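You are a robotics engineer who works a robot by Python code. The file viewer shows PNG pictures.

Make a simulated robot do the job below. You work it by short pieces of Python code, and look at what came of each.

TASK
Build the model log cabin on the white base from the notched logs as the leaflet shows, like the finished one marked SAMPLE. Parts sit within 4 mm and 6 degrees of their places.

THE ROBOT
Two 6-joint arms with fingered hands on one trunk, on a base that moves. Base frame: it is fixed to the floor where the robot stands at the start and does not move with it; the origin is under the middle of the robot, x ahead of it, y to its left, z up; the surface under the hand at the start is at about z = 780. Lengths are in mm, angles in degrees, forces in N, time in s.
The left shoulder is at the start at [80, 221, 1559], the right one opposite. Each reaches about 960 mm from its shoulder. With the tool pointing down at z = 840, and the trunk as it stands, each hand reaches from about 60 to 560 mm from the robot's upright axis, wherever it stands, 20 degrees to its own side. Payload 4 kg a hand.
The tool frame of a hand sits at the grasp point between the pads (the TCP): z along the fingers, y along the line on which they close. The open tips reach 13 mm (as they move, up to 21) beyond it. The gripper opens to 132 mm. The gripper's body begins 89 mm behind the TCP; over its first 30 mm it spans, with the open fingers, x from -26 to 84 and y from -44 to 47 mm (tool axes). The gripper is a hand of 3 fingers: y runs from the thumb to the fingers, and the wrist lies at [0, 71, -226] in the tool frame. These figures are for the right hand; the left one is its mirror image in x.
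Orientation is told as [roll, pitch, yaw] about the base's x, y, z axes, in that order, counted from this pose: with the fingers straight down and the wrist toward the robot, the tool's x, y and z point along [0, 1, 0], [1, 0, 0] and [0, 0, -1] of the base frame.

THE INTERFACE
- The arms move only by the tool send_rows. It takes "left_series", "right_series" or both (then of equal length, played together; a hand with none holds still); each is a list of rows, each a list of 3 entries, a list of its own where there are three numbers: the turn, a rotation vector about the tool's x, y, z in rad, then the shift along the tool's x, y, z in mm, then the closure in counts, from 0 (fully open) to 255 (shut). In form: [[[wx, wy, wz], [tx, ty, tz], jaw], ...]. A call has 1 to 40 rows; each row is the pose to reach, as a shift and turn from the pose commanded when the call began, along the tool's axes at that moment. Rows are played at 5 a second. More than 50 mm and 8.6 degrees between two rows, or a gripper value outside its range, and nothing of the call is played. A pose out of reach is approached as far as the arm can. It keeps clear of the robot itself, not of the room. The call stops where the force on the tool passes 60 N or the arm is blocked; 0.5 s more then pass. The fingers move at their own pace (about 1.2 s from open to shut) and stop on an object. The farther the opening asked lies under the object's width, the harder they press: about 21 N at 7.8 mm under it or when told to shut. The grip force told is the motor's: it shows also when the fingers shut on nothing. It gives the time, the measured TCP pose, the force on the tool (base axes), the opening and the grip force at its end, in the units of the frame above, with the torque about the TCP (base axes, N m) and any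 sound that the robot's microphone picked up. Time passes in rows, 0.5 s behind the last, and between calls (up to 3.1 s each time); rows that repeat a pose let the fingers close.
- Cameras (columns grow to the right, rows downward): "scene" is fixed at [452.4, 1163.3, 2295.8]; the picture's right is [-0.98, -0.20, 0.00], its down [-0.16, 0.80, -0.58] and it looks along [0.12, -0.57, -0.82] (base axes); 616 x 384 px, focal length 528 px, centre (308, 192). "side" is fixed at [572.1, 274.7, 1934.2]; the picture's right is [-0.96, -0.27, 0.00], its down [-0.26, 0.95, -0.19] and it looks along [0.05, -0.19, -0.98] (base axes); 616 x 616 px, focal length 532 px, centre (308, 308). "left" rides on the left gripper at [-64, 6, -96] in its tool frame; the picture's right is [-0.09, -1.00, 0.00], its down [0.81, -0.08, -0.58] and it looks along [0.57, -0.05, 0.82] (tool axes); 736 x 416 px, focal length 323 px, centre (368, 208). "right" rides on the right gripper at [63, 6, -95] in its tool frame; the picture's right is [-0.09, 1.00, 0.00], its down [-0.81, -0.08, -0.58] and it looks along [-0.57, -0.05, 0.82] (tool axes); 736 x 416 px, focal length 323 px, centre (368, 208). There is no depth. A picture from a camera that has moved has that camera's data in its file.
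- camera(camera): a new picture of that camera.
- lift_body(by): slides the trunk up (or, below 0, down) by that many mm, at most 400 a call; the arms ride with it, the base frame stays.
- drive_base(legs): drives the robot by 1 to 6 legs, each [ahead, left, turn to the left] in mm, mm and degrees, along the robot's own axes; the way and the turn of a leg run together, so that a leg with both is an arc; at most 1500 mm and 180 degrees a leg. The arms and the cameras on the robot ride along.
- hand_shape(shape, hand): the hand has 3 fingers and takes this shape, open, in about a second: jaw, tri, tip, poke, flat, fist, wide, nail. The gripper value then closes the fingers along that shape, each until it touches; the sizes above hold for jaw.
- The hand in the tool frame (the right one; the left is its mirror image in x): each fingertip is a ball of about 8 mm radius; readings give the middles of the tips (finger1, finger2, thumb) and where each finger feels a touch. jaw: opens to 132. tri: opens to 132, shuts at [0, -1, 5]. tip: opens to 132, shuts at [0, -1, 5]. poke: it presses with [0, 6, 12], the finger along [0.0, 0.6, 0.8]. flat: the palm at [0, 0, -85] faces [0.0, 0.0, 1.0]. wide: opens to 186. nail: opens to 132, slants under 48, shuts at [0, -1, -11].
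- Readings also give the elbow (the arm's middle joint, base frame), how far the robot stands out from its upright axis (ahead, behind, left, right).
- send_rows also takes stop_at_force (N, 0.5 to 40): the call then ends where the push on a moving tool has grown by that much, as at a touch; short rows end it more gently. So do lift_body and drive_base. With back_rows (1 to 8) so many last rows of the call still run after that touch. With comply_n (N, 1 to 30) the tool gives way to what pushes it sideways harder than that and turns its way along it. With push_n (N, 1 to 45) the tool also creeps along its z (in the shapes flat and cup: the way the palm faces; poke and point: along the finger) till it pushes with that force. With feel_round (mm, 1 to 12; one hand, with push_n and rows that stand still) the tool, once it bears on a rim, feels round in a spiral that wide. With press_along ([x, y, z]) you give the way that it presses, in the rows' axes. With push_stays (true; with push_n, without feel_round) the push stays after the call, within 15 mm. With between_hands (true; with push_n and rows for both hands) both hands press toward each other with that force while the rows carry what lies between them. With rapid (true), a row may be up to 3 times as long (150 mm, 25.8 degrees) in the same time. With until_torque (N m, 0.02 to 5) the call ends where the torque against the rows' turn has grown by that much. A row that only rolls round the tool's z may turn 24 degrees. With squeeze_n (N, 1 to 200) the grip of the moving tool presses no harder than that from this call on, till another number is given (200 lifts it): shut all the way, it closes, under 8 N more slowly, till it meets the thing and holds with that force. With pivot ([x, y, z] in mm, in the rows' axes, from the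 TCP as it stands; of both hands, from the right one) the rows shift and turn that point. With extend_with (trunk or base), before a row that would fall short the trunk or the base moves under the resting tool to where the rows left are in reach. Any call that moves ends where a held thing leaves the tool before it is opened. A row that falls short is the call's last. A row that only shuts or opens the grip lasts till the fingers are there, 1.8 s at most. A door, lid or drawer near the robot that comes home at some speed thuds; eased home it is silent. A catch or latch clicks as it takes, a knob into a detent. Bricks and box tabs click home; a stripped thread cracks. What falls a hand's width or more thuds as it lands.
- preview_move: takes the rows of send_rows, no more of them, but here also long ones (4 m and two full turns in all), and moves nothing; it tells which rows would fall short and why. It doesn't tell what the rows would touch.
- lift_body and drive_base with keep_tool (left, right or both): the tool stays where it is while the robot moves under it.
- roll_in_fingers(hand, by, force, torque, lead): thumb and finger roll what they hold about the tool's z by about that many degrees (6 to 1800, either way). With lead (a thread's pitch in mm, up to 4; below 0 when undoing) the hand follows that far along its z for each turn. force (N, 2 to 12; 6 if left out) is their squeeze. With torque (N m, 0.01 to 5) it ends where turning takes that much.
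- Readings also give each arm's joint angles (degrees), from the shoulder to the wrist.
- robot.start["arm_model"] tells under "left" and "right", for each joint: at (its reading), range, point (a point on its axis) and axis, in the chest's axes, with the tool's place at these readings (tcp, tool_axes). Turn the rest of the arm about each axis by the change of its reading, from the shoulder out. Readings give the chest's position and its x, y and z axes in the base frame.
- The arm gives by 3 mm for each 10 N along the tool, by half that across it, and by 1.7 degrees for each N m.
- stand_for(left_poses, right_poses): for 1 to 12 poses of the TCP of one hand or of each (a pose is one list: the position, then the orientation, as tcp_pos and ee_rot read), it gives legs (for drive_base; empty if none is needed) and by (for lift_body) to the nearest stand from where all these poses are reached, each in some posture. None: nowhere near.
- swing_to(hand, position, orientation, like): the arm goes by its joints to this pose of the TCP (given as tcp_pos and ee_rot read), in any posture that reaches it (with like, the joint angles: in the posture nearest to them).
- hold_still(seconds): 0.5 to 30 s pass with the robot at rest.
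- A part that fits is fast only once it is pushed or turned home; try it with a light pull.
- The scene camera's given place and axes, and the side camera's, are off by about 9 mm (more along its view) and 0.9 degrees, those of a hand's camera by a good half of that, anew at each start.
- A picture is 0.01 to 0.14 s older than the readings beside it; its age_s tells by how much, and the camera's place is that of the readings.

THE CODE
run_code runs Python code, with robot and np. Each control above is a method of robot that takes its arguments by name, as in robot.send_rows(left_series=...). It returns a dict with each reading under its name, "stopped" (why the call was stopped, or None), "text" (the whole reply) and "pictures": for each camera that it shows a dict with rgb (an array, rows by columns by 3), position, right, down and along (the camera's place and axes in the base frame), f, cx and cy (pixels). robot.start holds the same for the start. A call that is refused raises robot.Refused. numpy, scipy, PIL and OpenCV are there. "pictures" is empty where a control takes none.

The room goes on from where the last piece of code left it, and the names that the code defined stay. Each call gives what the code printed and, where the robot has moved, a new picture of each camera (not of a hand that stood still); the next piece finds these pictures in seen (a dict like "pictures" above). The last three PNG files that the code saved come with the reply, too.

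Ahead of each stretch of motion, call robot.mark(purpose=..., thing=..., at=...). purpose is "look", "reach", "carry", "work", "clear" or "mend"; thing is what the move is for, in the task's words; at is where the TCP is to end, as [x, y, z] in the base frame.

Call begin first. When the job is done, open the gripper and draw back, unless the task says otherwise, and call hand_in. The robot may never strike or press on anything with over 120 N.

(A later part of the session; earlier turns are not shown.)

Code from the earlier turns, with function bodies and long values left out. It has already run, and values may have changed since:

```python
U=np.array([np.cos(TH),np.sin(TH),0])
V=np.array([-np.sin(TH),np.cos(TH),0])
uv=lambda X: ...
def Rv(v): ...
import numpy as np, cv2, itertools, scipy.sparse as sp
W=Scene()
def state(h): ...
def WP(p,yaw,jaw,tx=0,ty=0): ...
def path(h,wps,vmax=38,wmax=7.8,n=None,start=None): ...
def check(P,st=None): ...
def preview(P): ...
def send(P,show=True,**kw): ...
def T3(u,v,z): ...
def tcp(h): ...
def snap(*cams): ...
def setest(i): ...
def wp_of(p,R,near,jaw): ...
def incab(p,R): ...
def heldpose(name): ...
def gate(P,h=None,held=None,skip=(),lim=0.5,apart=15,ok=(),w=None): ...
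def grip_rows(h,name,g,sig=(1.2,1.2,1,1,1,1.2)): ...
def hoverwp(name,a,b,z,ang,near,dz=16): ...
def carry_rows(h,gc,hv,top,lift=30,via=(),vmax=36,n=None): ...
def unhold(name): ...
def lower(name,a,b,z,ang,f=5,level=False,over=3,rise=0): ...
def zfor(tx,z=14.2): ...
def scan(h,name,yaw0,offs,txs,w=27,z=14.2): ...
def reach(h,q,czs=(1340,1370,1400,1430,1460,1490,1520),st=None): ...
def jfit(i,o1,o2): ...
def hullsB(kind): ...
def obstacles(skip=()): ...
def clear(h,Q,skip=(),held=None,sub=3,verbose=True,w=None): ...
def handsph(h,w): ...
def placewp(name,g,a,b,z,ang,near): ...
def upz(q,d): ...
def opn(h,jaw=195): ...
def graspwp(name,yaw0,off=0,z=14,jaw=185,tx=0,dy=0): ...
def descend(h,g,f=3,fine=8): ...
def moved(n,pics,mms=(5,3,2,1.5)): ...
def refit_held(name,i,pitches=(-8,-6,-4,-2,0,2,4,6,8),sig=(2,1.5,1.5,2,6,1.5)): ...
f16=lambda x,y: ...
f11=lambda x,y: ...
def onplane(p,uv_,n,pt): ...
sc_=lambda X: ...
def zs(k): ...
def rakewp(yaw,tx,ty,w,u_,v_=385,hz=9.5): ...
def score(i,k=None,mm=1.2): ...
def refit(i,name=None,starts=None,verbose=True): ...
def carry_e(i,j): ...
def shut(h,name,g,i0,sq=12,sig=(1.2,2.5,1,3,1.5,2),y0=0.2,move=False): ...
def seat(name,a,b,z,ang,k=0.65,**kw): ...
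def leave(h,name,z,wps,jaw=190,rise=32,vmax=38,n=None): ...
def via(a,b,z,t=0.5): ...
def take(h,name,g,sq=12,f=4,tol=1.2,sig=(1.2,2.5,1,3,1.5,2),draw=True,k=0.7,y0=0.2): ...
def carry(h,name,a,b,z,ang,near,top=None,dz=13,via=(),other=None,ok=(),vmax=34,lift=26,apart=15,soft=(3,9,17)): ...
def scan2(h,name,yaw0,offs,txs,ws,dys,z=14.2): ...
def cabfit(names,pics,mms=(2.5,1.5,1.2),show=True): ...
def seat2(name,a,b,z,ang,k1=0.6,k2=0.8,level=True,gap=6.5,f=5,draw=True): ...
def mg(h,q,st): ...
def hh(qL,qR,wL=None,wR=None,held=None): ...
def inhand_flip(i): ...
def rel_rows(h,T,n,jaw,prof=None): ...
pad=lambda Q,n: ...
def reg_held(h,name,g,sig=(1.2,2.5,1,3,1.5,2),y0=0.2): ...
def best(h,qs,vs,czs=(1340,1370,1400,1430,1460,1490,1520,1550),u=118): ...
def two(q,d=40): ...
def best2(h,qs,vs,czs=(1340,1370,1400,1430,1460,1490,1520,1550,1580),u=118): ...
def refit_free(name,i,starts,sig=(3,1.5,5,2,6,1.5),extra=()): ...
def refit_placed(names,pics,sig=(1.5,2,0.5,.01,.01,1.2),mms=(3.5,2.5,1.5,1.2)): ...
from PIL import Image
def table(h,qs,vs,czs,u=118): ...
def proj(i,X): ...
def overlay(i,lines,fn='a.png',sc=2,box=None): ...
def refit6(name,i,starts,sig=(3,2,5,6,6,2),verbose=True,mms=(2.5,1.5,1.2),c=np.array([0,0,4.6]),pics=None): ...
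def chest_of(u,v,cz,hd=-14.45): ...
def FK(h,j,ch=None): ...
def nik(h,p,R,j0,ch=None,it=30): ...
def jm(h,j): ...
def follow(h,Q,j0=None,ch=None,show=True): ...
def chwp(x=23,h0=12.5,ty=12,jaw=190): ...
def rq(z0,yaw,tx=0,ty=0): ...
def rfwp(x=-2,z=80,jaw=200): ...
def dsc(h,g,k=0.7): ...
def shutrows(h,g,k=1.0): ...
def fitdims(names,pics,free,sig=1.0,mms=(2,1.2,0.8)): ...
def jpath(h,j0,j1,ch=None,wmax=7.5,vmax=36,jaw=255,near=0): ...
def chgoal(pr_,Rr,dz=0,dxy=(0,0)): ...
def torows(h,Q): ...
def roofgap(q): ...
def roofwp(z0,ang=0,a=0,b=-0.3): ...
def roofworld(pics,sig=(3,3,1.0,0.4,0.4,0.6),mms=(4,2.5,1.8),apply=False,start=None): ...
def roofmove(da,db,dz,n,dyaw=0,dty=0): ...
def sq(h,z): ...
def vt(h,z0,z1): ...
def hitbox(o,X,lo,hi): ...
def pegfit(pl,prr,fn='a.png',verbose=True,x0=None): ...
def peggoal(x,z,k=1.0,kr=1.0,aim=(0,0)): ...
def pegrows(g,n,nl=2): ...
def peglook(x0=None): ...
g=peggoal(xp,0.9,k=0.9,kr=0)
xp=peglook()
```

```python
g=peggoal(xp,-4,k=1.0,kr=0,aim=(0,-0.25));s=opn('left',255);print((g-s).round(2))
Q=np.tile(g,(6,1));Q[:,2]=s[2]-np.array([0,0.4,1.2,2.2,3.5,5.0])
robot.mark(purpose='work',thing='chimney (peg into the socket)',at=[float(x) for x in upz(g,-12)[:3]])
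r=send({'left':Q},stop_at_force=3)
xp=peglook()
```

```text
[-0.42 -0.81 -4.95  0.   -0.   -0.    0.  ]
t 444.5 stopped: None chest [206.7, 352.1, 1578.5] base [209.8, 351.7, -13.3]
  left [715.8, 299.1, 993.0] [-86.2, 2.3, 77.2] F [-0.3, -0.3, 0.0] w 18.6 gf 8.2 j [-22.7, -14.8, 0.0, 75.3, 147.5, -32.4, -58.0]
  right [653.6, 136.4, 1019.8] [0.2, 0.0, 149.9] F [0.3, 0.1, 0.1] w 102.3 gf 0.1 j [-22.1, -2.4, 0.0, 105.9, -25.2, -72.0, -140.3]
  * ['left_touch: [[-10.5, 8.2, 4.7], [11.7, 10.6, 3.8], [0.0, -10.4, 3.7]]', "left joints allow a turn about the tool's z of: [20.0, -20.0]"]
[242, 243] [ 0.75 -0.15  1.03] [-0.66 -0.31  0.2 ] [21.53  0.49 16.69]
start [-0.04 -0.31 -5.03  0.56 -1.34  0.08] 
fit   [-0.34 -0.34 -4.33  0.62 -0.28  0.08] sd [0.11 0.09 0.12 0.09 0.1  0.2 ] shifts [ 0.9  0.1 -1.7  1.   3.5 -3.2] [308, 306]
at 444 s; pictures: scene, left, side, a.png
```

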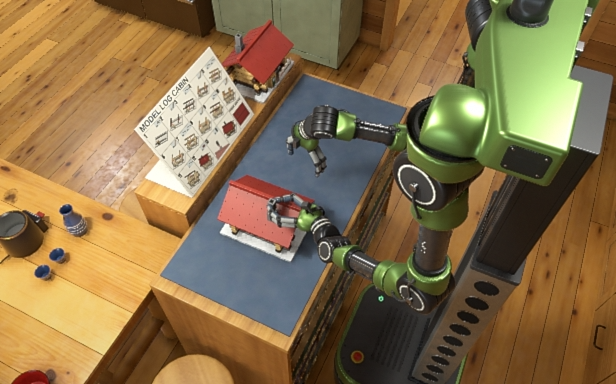

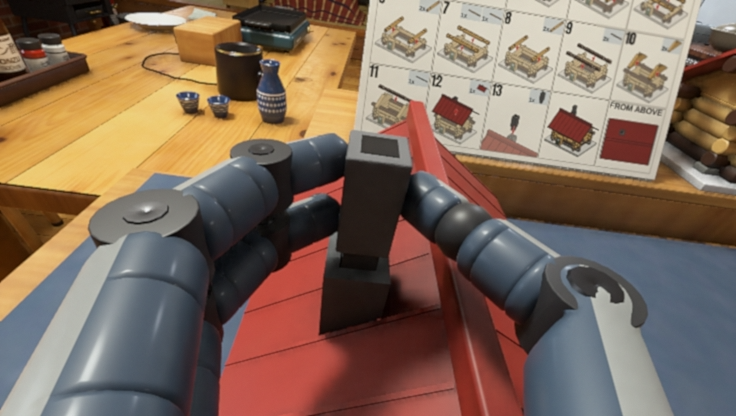

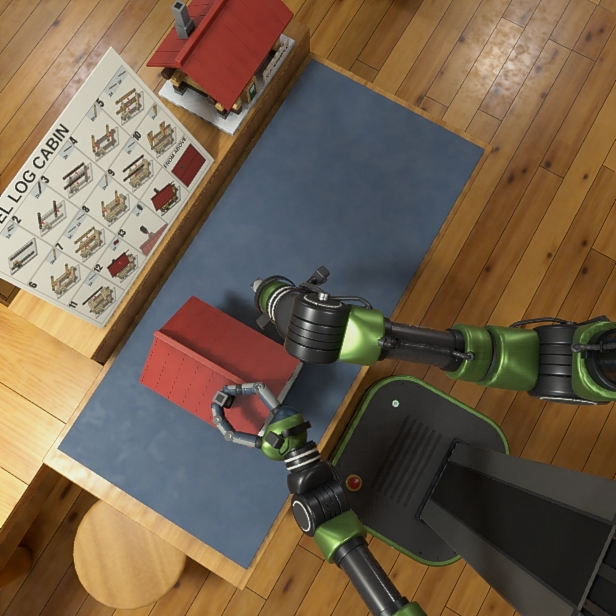

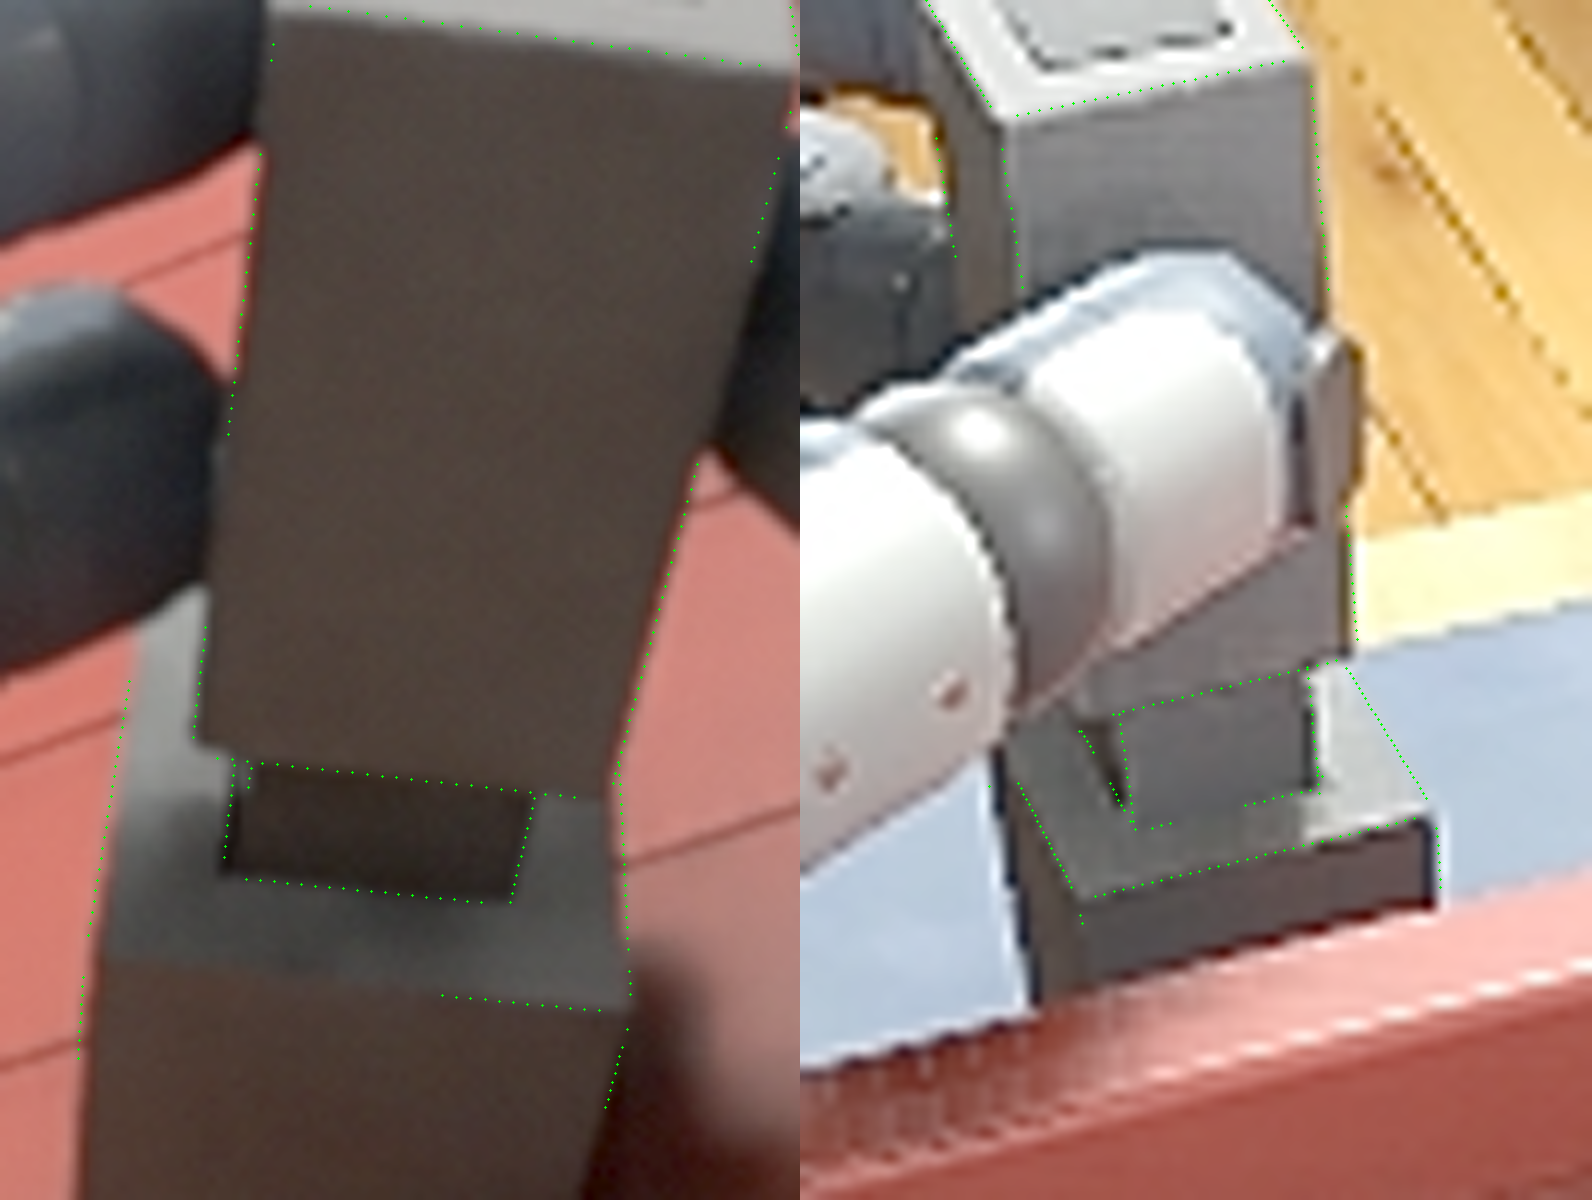

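```python
g=peggoal(xp,-17.5,k=1.0,kr=0,aim=(0.1,0.1));s=opn('left',255);print((g-s).round(2))
dzs=np.array([1.5,3.5,5.5,7.5,9,10.2,11.2,12.2,13.2]);Q=np.array([s+(g-s)*min(1,d/9) for d in dzs]);Q[:,2]=s[2]-dzs
r=send({'left':Q},stop_at_force=5);print(r['left_ft_torque'],r['text'][-300:])
xp=peglook()
```

```text
[  0.48   0.29 -13.18   0.    -0.    -0.     0.  ]
t 446.5 stopped: None chest [206.4, 352.3, 1578.6] base [209.8, 351.7, -13.3]
  left [716.8, 298.8, 982.6] [-86.3, 2.4, 77.2] F [0.1, 0.2, 2.6] w 18.6 gf 7.4 j [-22.5, -13.5, 0.0, 71.8, 149.1, -34.4, -59.9]
  right [653.4, 136.6, 1020.0] [0.2, 0.0, 149.9] F [-0.6, -0.1, 0.4] w 102.3 gf 0.0 j [-22.1, -2.4, 0.0, 105.9, -25.2, -71.9, -140.3]
  * ['left_touch: [[-11.2, 8.9, 5.3], [12.2, 10.7, 4.3], [-0.5, -11.1, 4.3]]', "left joints allow a turn about the tool's z of: [30.0, -20.0]"]
[-0.04, -0.04, 0.02] a turn about the tool's z of: [30.0, -20.0]
trunk travel left (down, up): [-832.0, 8.0]
robot x, y, heading: [209.8, 351.7, -13.3]
stands out: [563.0, 290.0, 315.0, 314.0]
chest position: [206.4, 352.3, 1578.6]
chest axes: [[0.9725, -0.233, -0.0011], [0.233, 0.9725, -0.0002], [0.0011, -0.0001, 1.0]]
[244, 245] [0.5  0.15 0.45] [-0.63 -0.34  0.26] [21.35  0.38 16.41]
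start [  0.35  -0.72 -15.71  -0.17  -1.19   0.45] 
fit   [  0.76  -0.48 -15.77   0.35  -0.31   0.37] sd [0.17 0.14 0.15 0.15 0.13 0.22] shifts [-0.5  0.3 -0.4  0.1  1.3 -1.6] [186, 227]
at 447 s; pictures: scene, left, side, a.png
```

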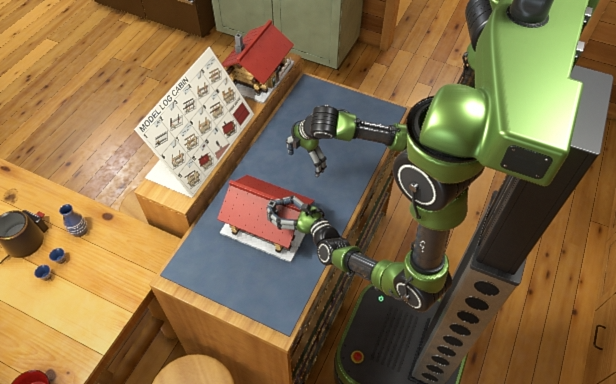

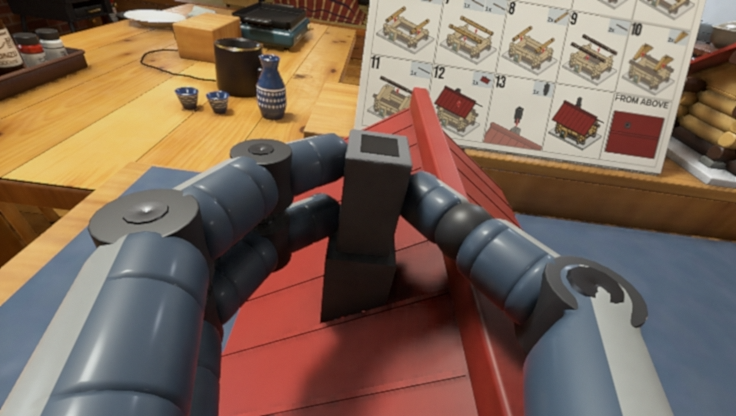

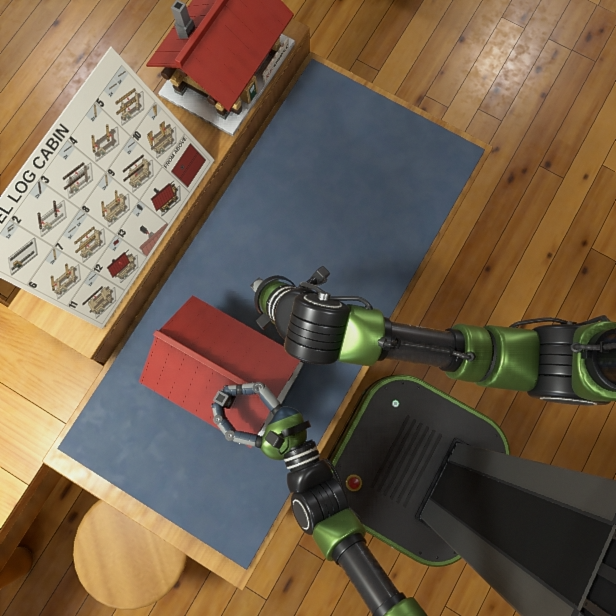

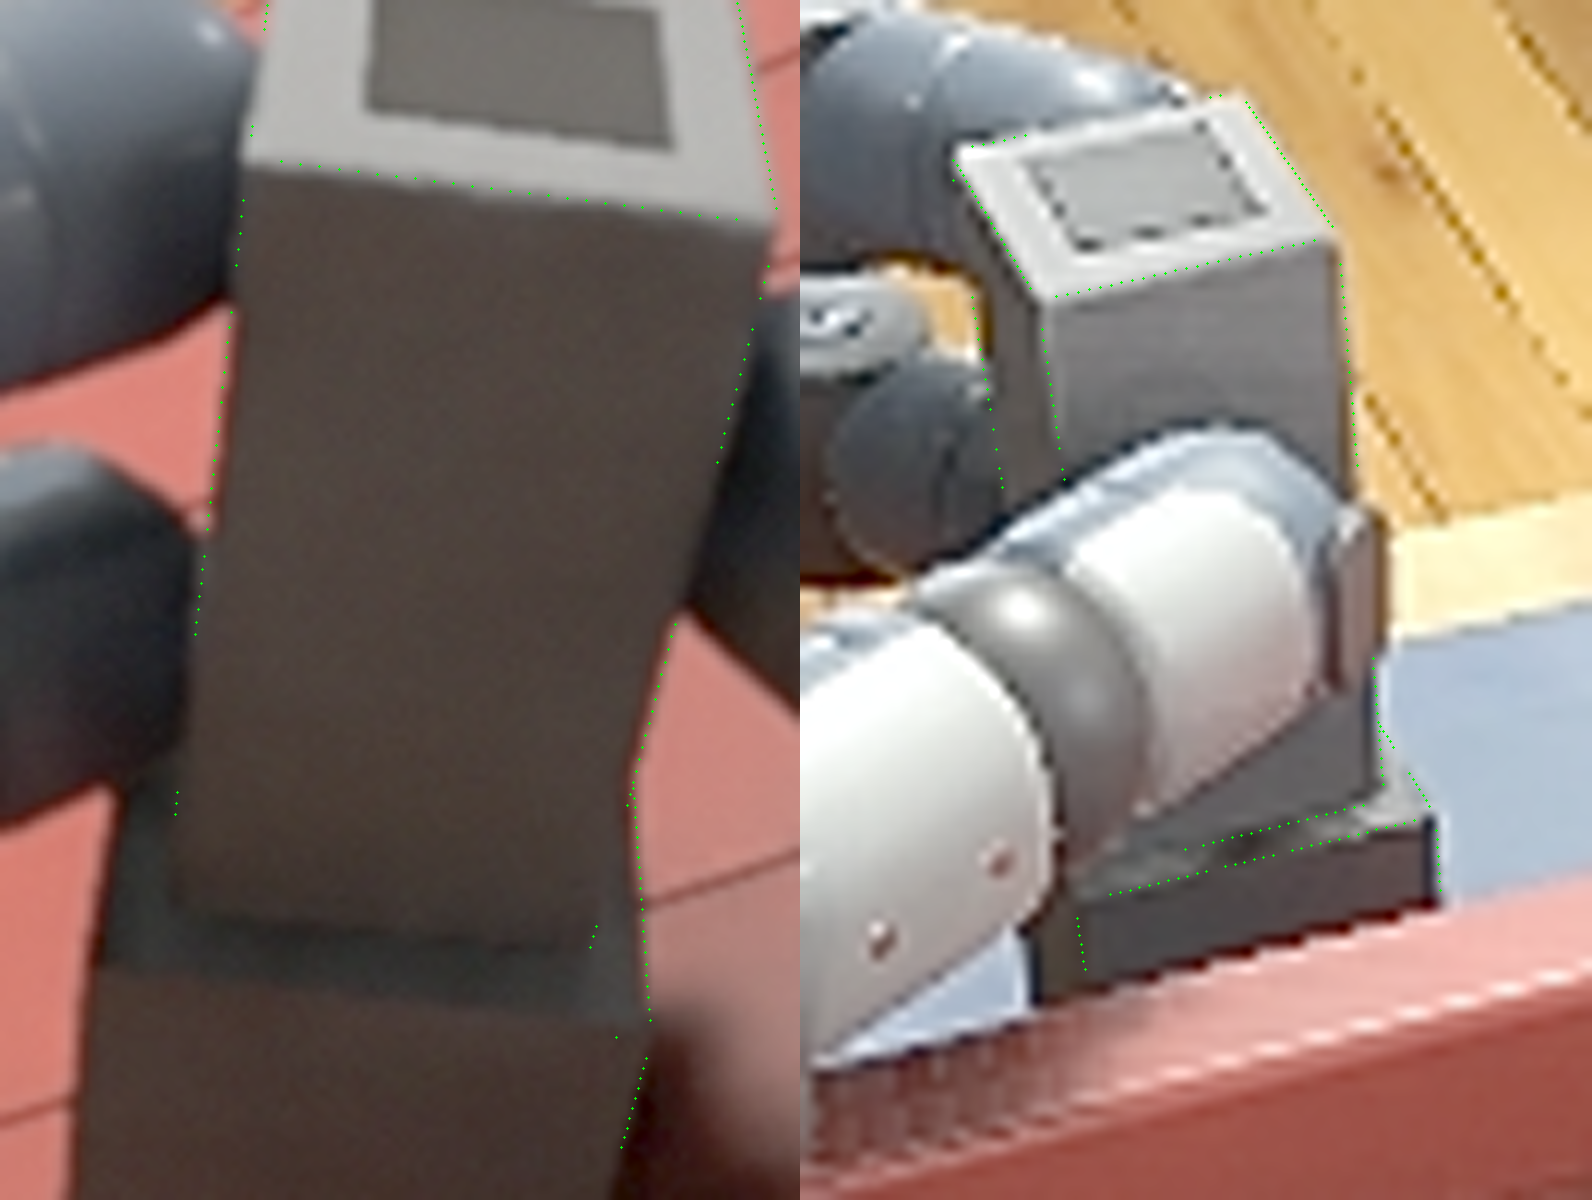

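```python
s=opn('left',255);Q=np.array([upz(s,-0.8),upz(s,-1.6)])
r=send({'left':Q},stop_at_force=5);print([k for k in r if 'sound' in k or 'hear' in k],r['left_ft_torque'])
xp=peglook()
# plan the way out
C2=opn('left',165);w1=upz(C2,10);w1[:3]+=-22*U+3*V;w2=WP(T3(535,500,1030),77,120,2,-84);END=WP(T3(520,640,1060),72,0,0,-82)
QL=np.vstack([C2[None],path('left',[w1,w2,END],start=C2,vmax=28)]);print(np.c_[[uv(q[:3]) for q in QL],QL[:,3:]].round(0))
J=follow('left',QL,show=False);print([round(jm('left',j)) for j in J]);check({'left':QL})
```

```text
t 447.2 stopped: None chest [206.5, 351.2, 1578.1] base [209.8, 351.7, -13.3]
  left [717.0, 298.9, 982.2] [-86.3, 2.4, 77.2] F [-0.4, 0.6, 5.9] w 18.6 gf 8.8 j [-22.4, -13.4, 0.0, 71.5, 149.1, -34.7, -60.0]
  right [653.6, 136.5, 1019.9] [0.2, 0.0, 149.9] F [0.2, -0.7, -0.5] w 102.3 gf 0.2 j [-22.1, -2.4, 0.0, 105.8, -25.2, -71.9, -140.3]
  * ['left_touch: [[-11.1, 8.5, 5.0], [12.3, 9.8, 4.2], [0.5, -10.8, 4.0]]', "left joints allow a turn about the tool's z of: [30.0, -20.0]"]
[] [-0.01, 0.01, 0.03]
[246, 247] [ 0.43 -0.1   0.81] [-0.69 -0.32  0.21] [21.11  0.2  16.39]
start [  0.81  -0.89 -15.86  -0.39  -1.19   0.27] 
fit   [  0.79  -0.46 -15.7    0.24  -0.39   0.37] sd [0.17 0.13 0.15 0.14 0.13 0.21] shifts [-0.1  0.2 -0.6  0.2  1.6 -1.9] [195, 222]
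[[ 620.  469.  982.   77.    2.  -86.  165.]
 [ 607.  470.  988.   77.    2.  -86.  165.]
 [ 583.  475. 1000.   77.    2.  -86.  162.]
 [ 559.  482. 1013.   77.    2.  -85.  148.]
 [ 538.  494. 1026.   77.    2.  -84.  127.]
 [ 530.  518. 1038.   77.    2.  -84.  102.]
 [ 525.  544. 1046.   76.    1.  -83.   79.]
 [ 521.  571. 1053.   75.    1.  -83.   56.]
 [ 519.  598. 1057.   74.    1.  -82.   33.]
 [ 519.  626. 1059.   73.    0.  -82.   11.]
 [ 520.  640. 1060.   72.    0.  -82.    0.]]
[16, 15, 14, 14, 19, 34, 32, 31, 32, 34, 30]
rows 11 arms apart 71 {'left': (np.float64(14.8), 2, 18, [42.0, -30.0, 102.0, -85.0, -86.0, 12.0])}
at 447 s; pictures: scene, side, a.png
```

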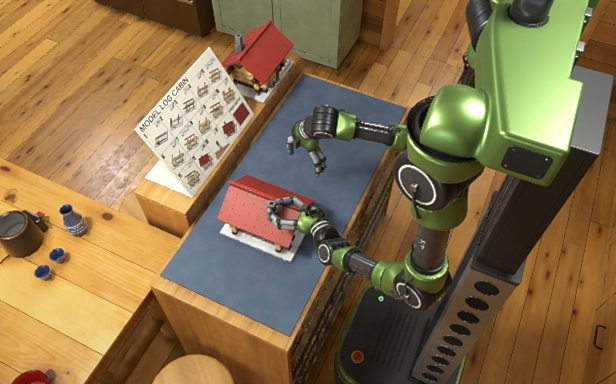

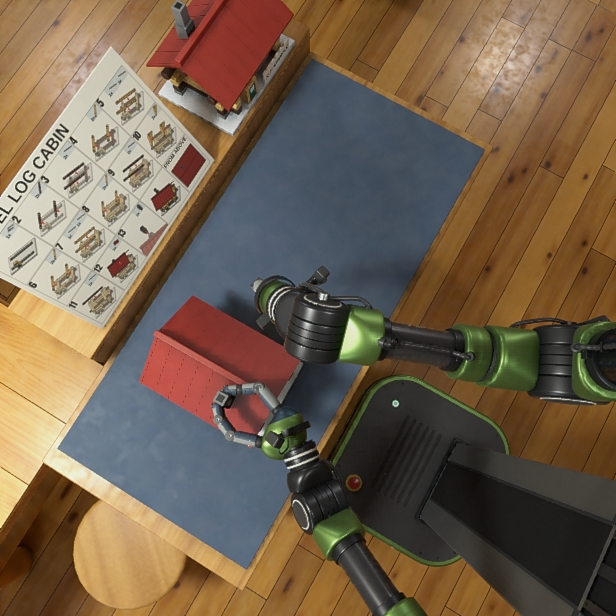

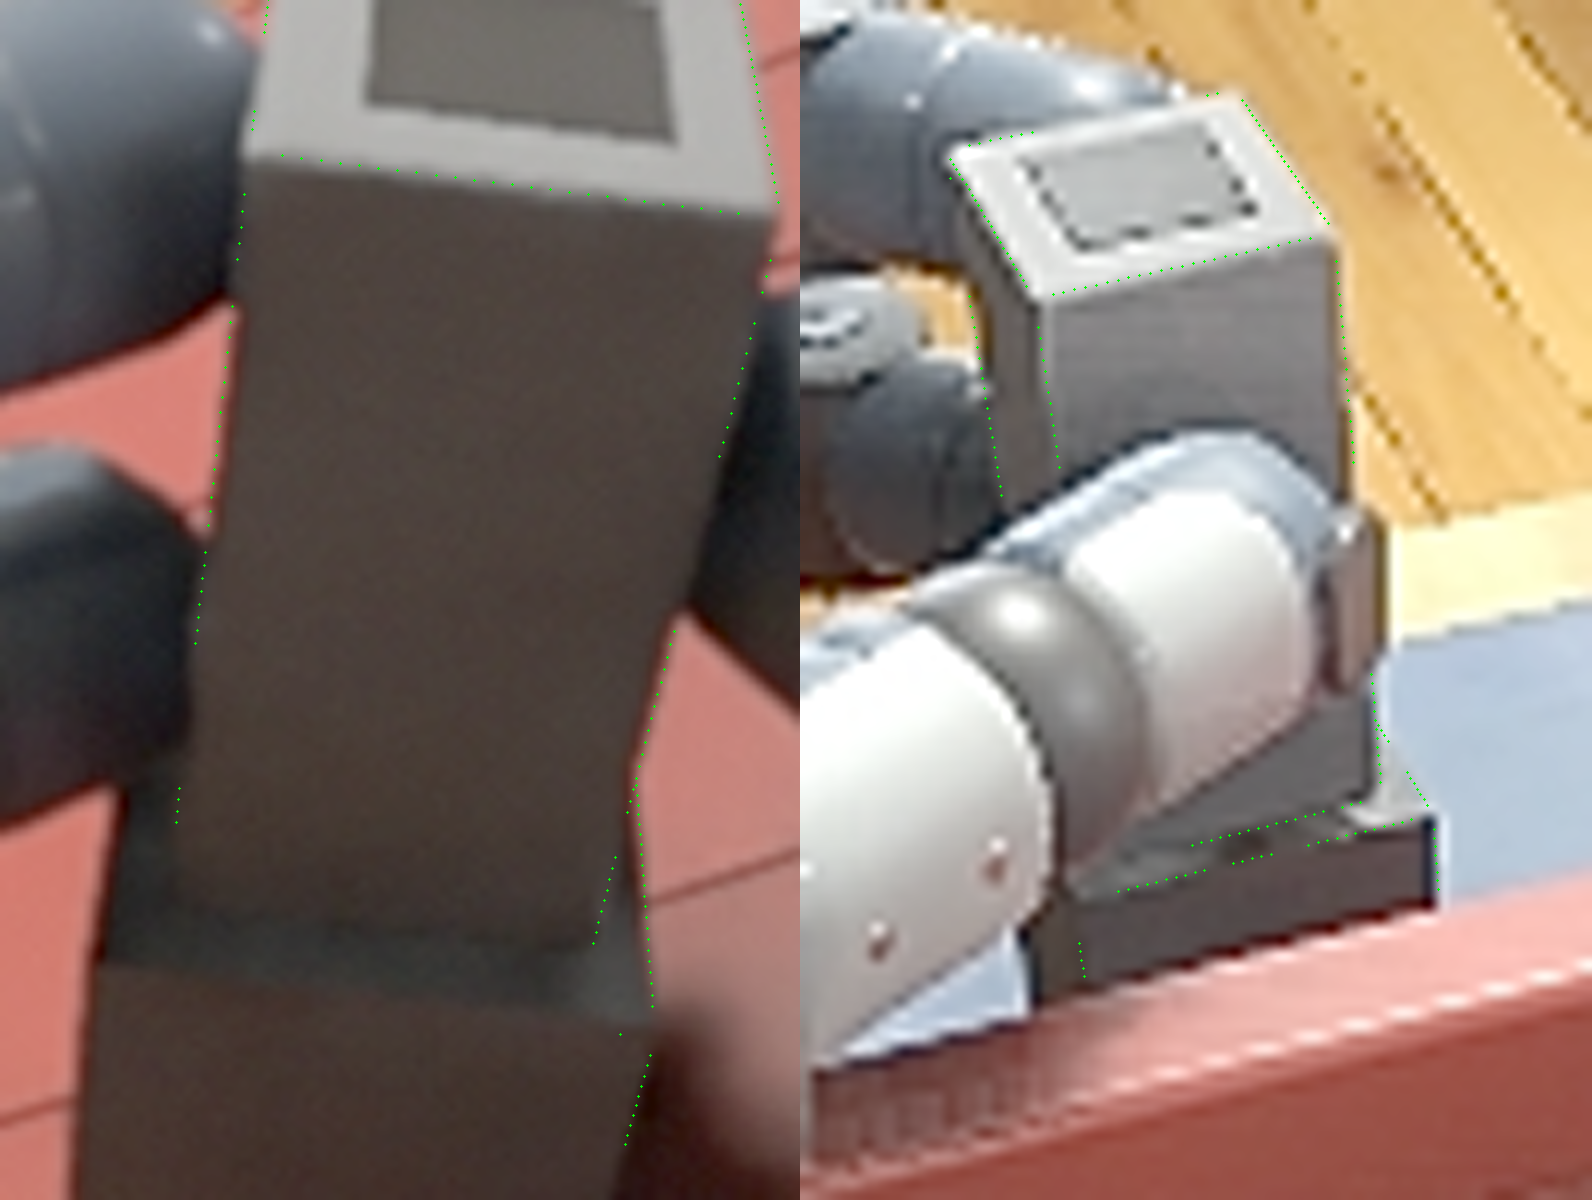

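```python
kr=W.world['ROOF'];p_,Rr=W.pose(kr,W.pics[-1]);d=W.dims();Rc=Rr@np.array([[0,0,-1.],[0,1,0],[1,0,0]])
W.add('CH','C',p_+Rr@[d['ka'],d['kb'],d['kz']]-Rc@[0,0,d['cw']],Rc,mode='free',sig=(1,1,1,1.5,1.5,1.5))
s=opn('left',255);C1=upz(s,1.8);C2=C1.copy();C2[6]=170;w1=upz(C2,9);w1[:3]+=-24*U+1*V;w2=WP(T3(535,490,1022),77,130,2,-85);END=WP(T3(495,590,1050),68,0,0,-82)
QL=np.vstack([C1[None],C2[None],path('left',[w1,w2,END],start=C2,vmax=28)]);print(np.c_[[uv(q[:3]) for q in QL],QL[:,3:]].round(0))
J=follow('left',QL,show=False);print([round(jm('left',j)) for j in J],J[-1].round());P={'left':QL};check(P);c=clear('left',QL[1:]);pv=preview(P)
if min(c.values())>2 and 'every row is in reach' in pv['text']:
    robot.mark(purpose='clear',thing='chimney',at=[float(x) for x in END[:3]])
    r=send(P)
    ids=snap('left','right','side','scene')
```

```text
[[ 620.  469.  984.   77.    2.  -86.  255.]
 [ 620.  469.  984.   77.    2.  -86.  170.]
 [ 608.  469.  988.   77.    2.  -86.  170.]
 [ 584.  471.  998.   77.    2.  -86.  168.]
 [ 560.  476. 1008.   77.    2.  -86.  156.]
 [ 539.  486. 1019.   77.    2.  -85.  136.]
 [ 526.  506. 1030.   76.    2.  -84.  109.]
 [ 515.  529. 1038.   74.    1.  -84.   79.]
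 [ 506.  553. 1044.   72.    1.  -83.   48.]
 [ 498.  577. 1048.   69.    0.  -82.   16.]
 [ 495.  590. 1050.   68.    0.  -82.    0.]]
[16, 16, 15, 12, 10, 12, 27, 32, 30, 31, 32] [ 37. -34.   0. 102.  86. -83. -17.]
rows 11 arms apart 70 {'left': (np.float64(10.7), 4, 20, [37.0, -34.0, 103.0, -86.0, -84.0, 16.0])}
clear [('ROOF', 7.8, 0.0), ('CH', 11.2, 0.0), ('DL3', 31.4, 0.0), ('G2', 33.9, 0.0)]
left hand would fall short: row 10, 11 (row 10: the arm would meet the robot's body; short by 22.0 mm and 2.0 degrees; the last pose is in reach with the trunk moved by -800.0 mm; with extend_with the robot looks for a place from which the rows are in reach)
left fingertips at the last pose, as now bent (base frame): [[638.0, 459.0, 1058.0], [635.0, 462.0, 1034.0], [622.0, 431.0, 1046.0]]
at 447 s; pictures: scene, side
```

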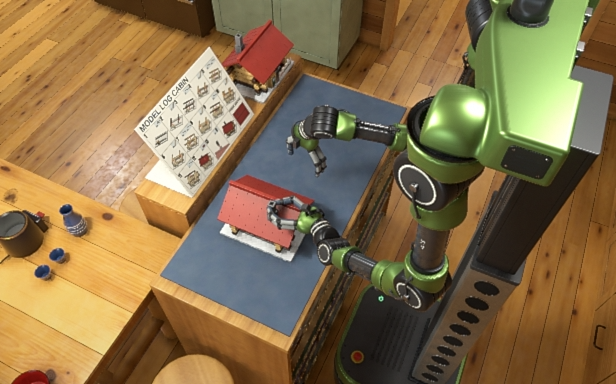

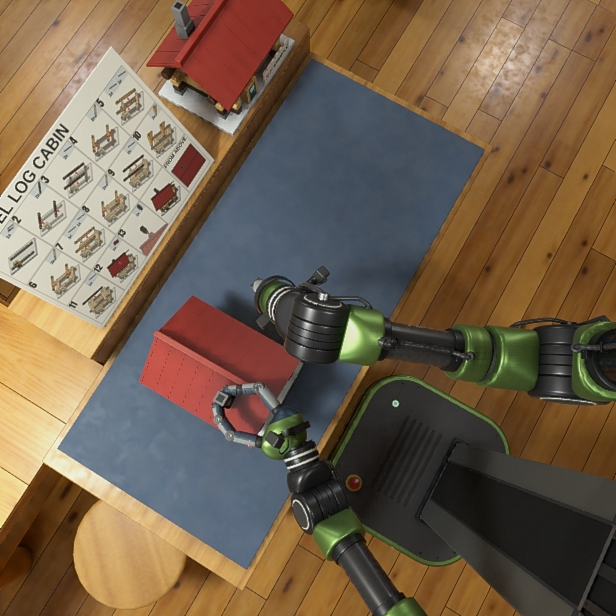

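```python
w2=WP(T3(568,485,1030),77,140,2,-85);END=WP(T3(570,660,1075),66,0,0,-80)
QL=np.vstack([C1[None],C2[None],path('left',[w1,w2,END],start=C2,vmax=28)]);print(np.c_[[uv(q[:3]) for q in QL],QL[:,3:]].round(0))
J=follow('left',QL,show=False);print([round(jm('left',j)) for j in J],J[-1].round());P={'left':QL};check(P);c=clear('left',QL[1:]);pv=preview(P)
if min(c.values())>2 and 'every row is in reach' in pv['text']:
    robot.mark(purpose='clear',thing='chimney',at=[float(x) for x in END[:3]])
    r=send(P)
    ids=snap('left','right','side','scene');print(ids)
```

```text
[[ 620.  469.  984.   77.    2.  -86.  255.]
 [ 620.  469.  984.   77.    2.  -86.  170.]
 [ 608.  468.  987.   77.    2.  -86.  170.]
 [ 586.  472. 1002.   77.    2.  -86.  166.]
 [ 572.  479. 1022.   77.    2.  -85.  149.]
 [ 565.  498. 1039.   77.    2.  -84.  126.]
 [ 560.  520. 1051.   76.    1.  -84.  103.]
 [ 557.  545. 1060.   74.    1.  -83.   81.]
 [ 556.  570. 1066.   73.    1.  -82.   61.]
 [ 558.  596. 1071.   71.    1.  -81.   42.]
 [ 561.  622. 1074.   69.    0.  -81.   24.]
 [ 567.  647. 1075.   67.    0.  -80.    8.]
 [ 570.  660. 1075.   66.   -0.  -80.   -0.]]
[16, 16, 14, 14, 19, 33, 36, 35, 36, 37, 37, 29, 26] [ 40. -20.   0. 100.  82. -89.  -4.]
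rows 13 arms apart 70 {'left': (np.float64(14.5), 3, 16, [40.0, -21.0, 101.0, -82.0, -89.0, 3.0])}
clear [('ROOF', 7.8, 0.0), ('CH', 11.2, 0.0), ('DL3', 31.4, 0.0), ('G2', 33.9, 0.0)]
left hand would fall short: row 10, 11, 12, 13 (row 10: the arm would meet the robot's body; short by 16.0 mm and 1.0 degrees; another posture of the arm reaches the last pose; with extend_with the robot looks for a place from which the rows are in reach)
left fingertips at the last pose, as now bent (base frame): [[728.0, 508.0, 1082.0], [725.0, 511.0, 1059.0], [712.0, 481.0, 1071.0]]
at 447 s; pictures: scene, side
```

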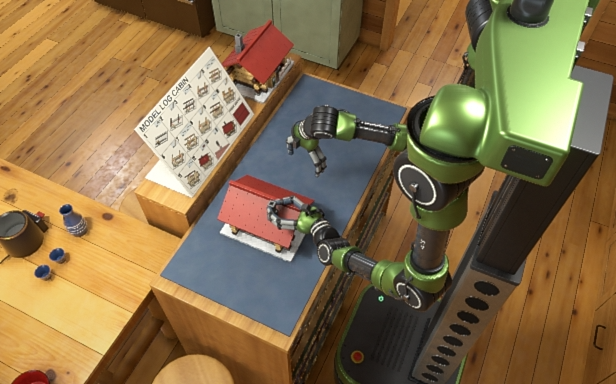

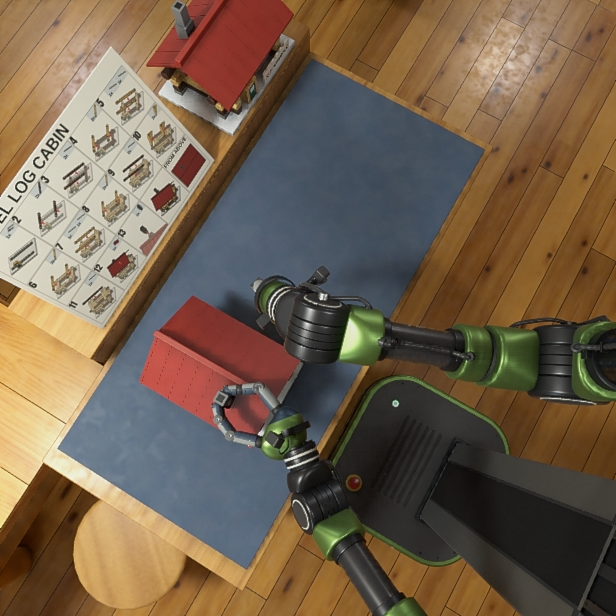

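```python
w1=upz(C2,16);w1[:3]+=-12*U;w2=WP(T3(606,482,1052),77,150,2,-85);END=WP(T3(615,660,1095),67,0,0,-84)
QL=np.vstack([C1[None],C2[None],path('left',[w1,w2,END],start=C2,vmax=28)]);print(np.c_[[uv(q[:3]) for q in QL],QL[:,3:]].round(0))
J=follow('left',QL,show=False);print([round(jm('left',j)) for j in J],J[:,1].round());P={'left':QL};check(P);c=clear('left',QL[1:]);pv=preview(P)
if min(c.values())>2 and 'every row is in reach' in pv['text']:
    robot.mark(purpose='clear',thing='chimney',at=[float(x) for x in END[:3]])
    r=send(P)
    ids=snap('left','right','side','scene');print(ids)
```

```text
[[ 620.  469.  984.   77.    2.  -86.  255.]
 [ 620.  469.  984.   77.    2.  -86.  170.]
 [ 611.  468.  993.   77.    2.  -86.  170.]
 [ 607.  472. 1018.   77.    2.  -86.  167.]
 [ 606.  478. 1044.   77.    2.  -85.  156.]
 [ 605.  495. 1063.   77.    2.  -85.  135.]
 [ 605.  518. 1075.   75.    1.  -84.  113.]
 [ 607.  543. 1083.   74.    1.  -84.   92.]
 [ 608.  569. 1088.   73.    1.  -84.   71.]
 [ 610.  595. 1092.   71.    1.  -84.   50.]
 [ 612.  621. 1094.   69.    0.  -84.   30.]
 [ 614.  647. 1095.   68.    0.  -84.   10.]
 [ 615.  660. 1095.   67.   -0.  -84.    0.]]
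[16, 16, 16, 22, 32, 43, 41, 41, 42, 43, 44, 36, 33] [-13. -13. -15. -18. -21. -23. -25. -25. -24. -23. -20. -18. -16.]
rows 13 arms apart 65 {'left': (np.float64(16.4), 2, 14, [33.0, -16.0, 98.0, -86.0, -82.0, 4.0])}
clear [('ROOF', 7.8, 0.0), ('CH', 10.7, 1.0), ('DL3', 31.4, 0.0), ('G2', 33.9, 0.0)]
every row is in reach
left fingertips at the last pose, as now bent (base frame): [[771.0, 498.0, 1103.0], [769.0, 500.0, 1079.0], [756.0, 469.0, 1091.0]]
t 451.0 stopped: None chest [206.7, 352.1, 1579.3] base [209.8, 351.7, -13.3]
  left [760.9, 486.2, 1090.2] [-83.9, 0.2, 67.3] F [0.4, -0.5, -0.1] w 132.1 gf 0.0 j [33.7, -16.5, 0.0, 97.0, 86.7, -82.4, -5.1]
  right [654.2, 136.0, 1020.8] [0.2, 0.0, 149.9] F [0.4, 0.4, -0.2] w 102.3 gf 0.0 j [-22.1, -2.4, 0.0, 105.9, -25.2, -72.0, -140.3]
  * ["left joints allow a turn about the tool's z of: [220.0, -100.0]"]
[248, 249, 250, 251]
at 451 s; pictures: scene, left, side
```

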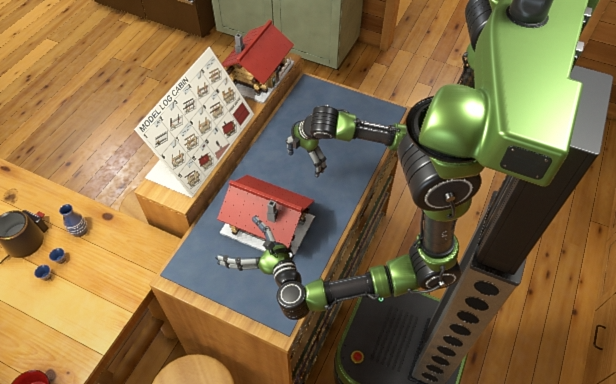

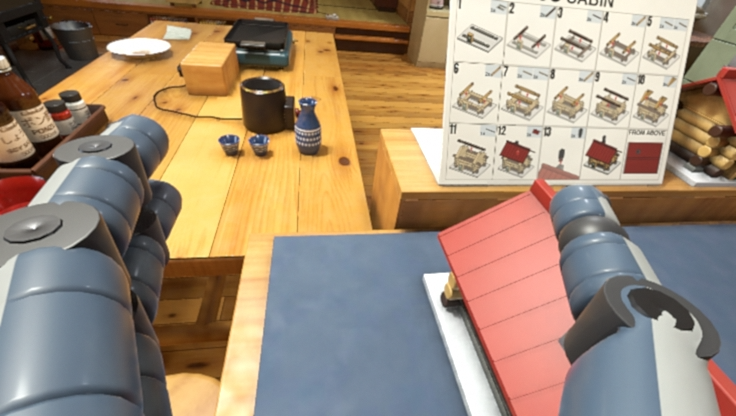

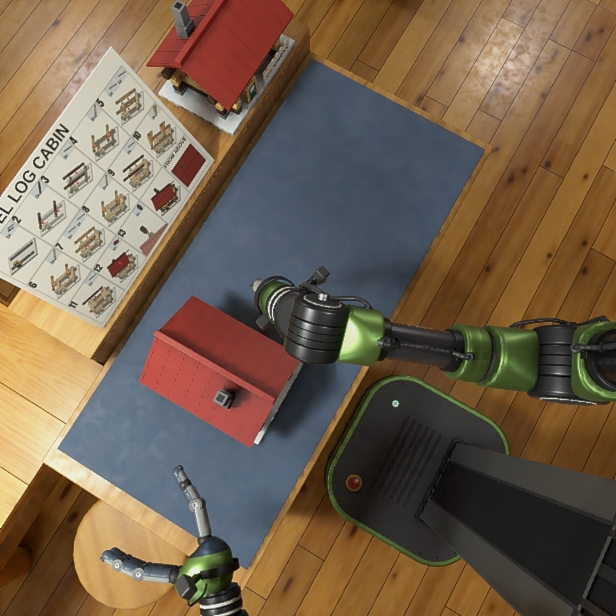

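```python
kr=W.world['ROOF'];I=W.inst[kr];W.add('ROOF','R',I['p'].copy(),I['R'].copy(),mode='free',sig=(2,2,1.5,1,1,1));kr=W.world['ROOF'];kc=W.world['CH']
for i in ids:W.pics[i]['world']['ROOF']=kr
W.fit(ids,mms=(3,2,1.5,1.2),cams=False,dims=False,free=[kr,kc])
for n in W.world:
    p,R=W.pose(W.world[n],W.pics[ids[1]])
    if n=='CH':print(n,incab(p+R@[0,0,9.77],np.eye(3))[:3],'lean',round(np.degrees(np.arccos(R[2,0])),1))
    else:print(n,incab(p,R)[:4].round(1))
W.draw(ids[1],(170,60,560,416),3,'a.png')
s0=robot.start['pictures'];im=[np.hstack([s0['side']['rgb'],W.pics[ids[2]]['rgb']]),np.hstack([s0['scene']['rgb'],W.pics[ids[3]]['rgb']])];Image.fromarray(np.vstack(im)).save('b.png')
a=Image.fromarray(W.pics[ids[3]]['rgb']).crop((200,160,330,275)).resize((780,690),Image.BICUBIC);b=Image.fromarray(W.pics[ids[2]]['rgb']).crop((125,280,320,455)).resize((769,690),Image.BICUBIC)
Image.fromarray(np.hstack([np.array(a),np.array(b)])).save('c.png')
```

```text
DS1 [80.8 -0.9  1.5 89.8]
DS2 [-80.5  -0.9   1.   90.1]
DM1 [ -0.6 -55.6  11.   -0.2]
DM2 [  0.5  55.4  11.8 179.9]
DL1 [  0.2  55.2  72.9 179. ]
DL2 [  1.  -55.   72.2  -0.8]
DL3 [  0.   -0.7 124.2 179.8]
LS1 [79.5  1.3 22.9 90. ]
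LS2 [-80.2  -0.6  21.5  90. ]
LS3 [80.9  0.2 42.6 89.8]
LS4 [-80.2   0.8  41.9 -89.8]
LS5 [80.6  0.4 62.2 89.9]
LL1 [  -0.5   55.8   32.6 -179.3]
LW2 [  0.3 -53.8  52.4  -0.3]
LW1 [ -0.3 -55.4  31.6   0.2]
LL2 [  0.9  56.3  52.3 179.8]
LS6 [-79.8   1.5  62.   90.5]
G1 [79.9 -0.8 82.4 90. ]
G2 [-79.7   0.4  82.3  90.2]
ROOF [ 0.2 -1.5 82.3 -0.1]
BASE [  0.   0. -10.   0.]
CH [-44.79  39.07 159.99] lean 0.6
at 451 s; pictures: a.png, b.png, c.png
```

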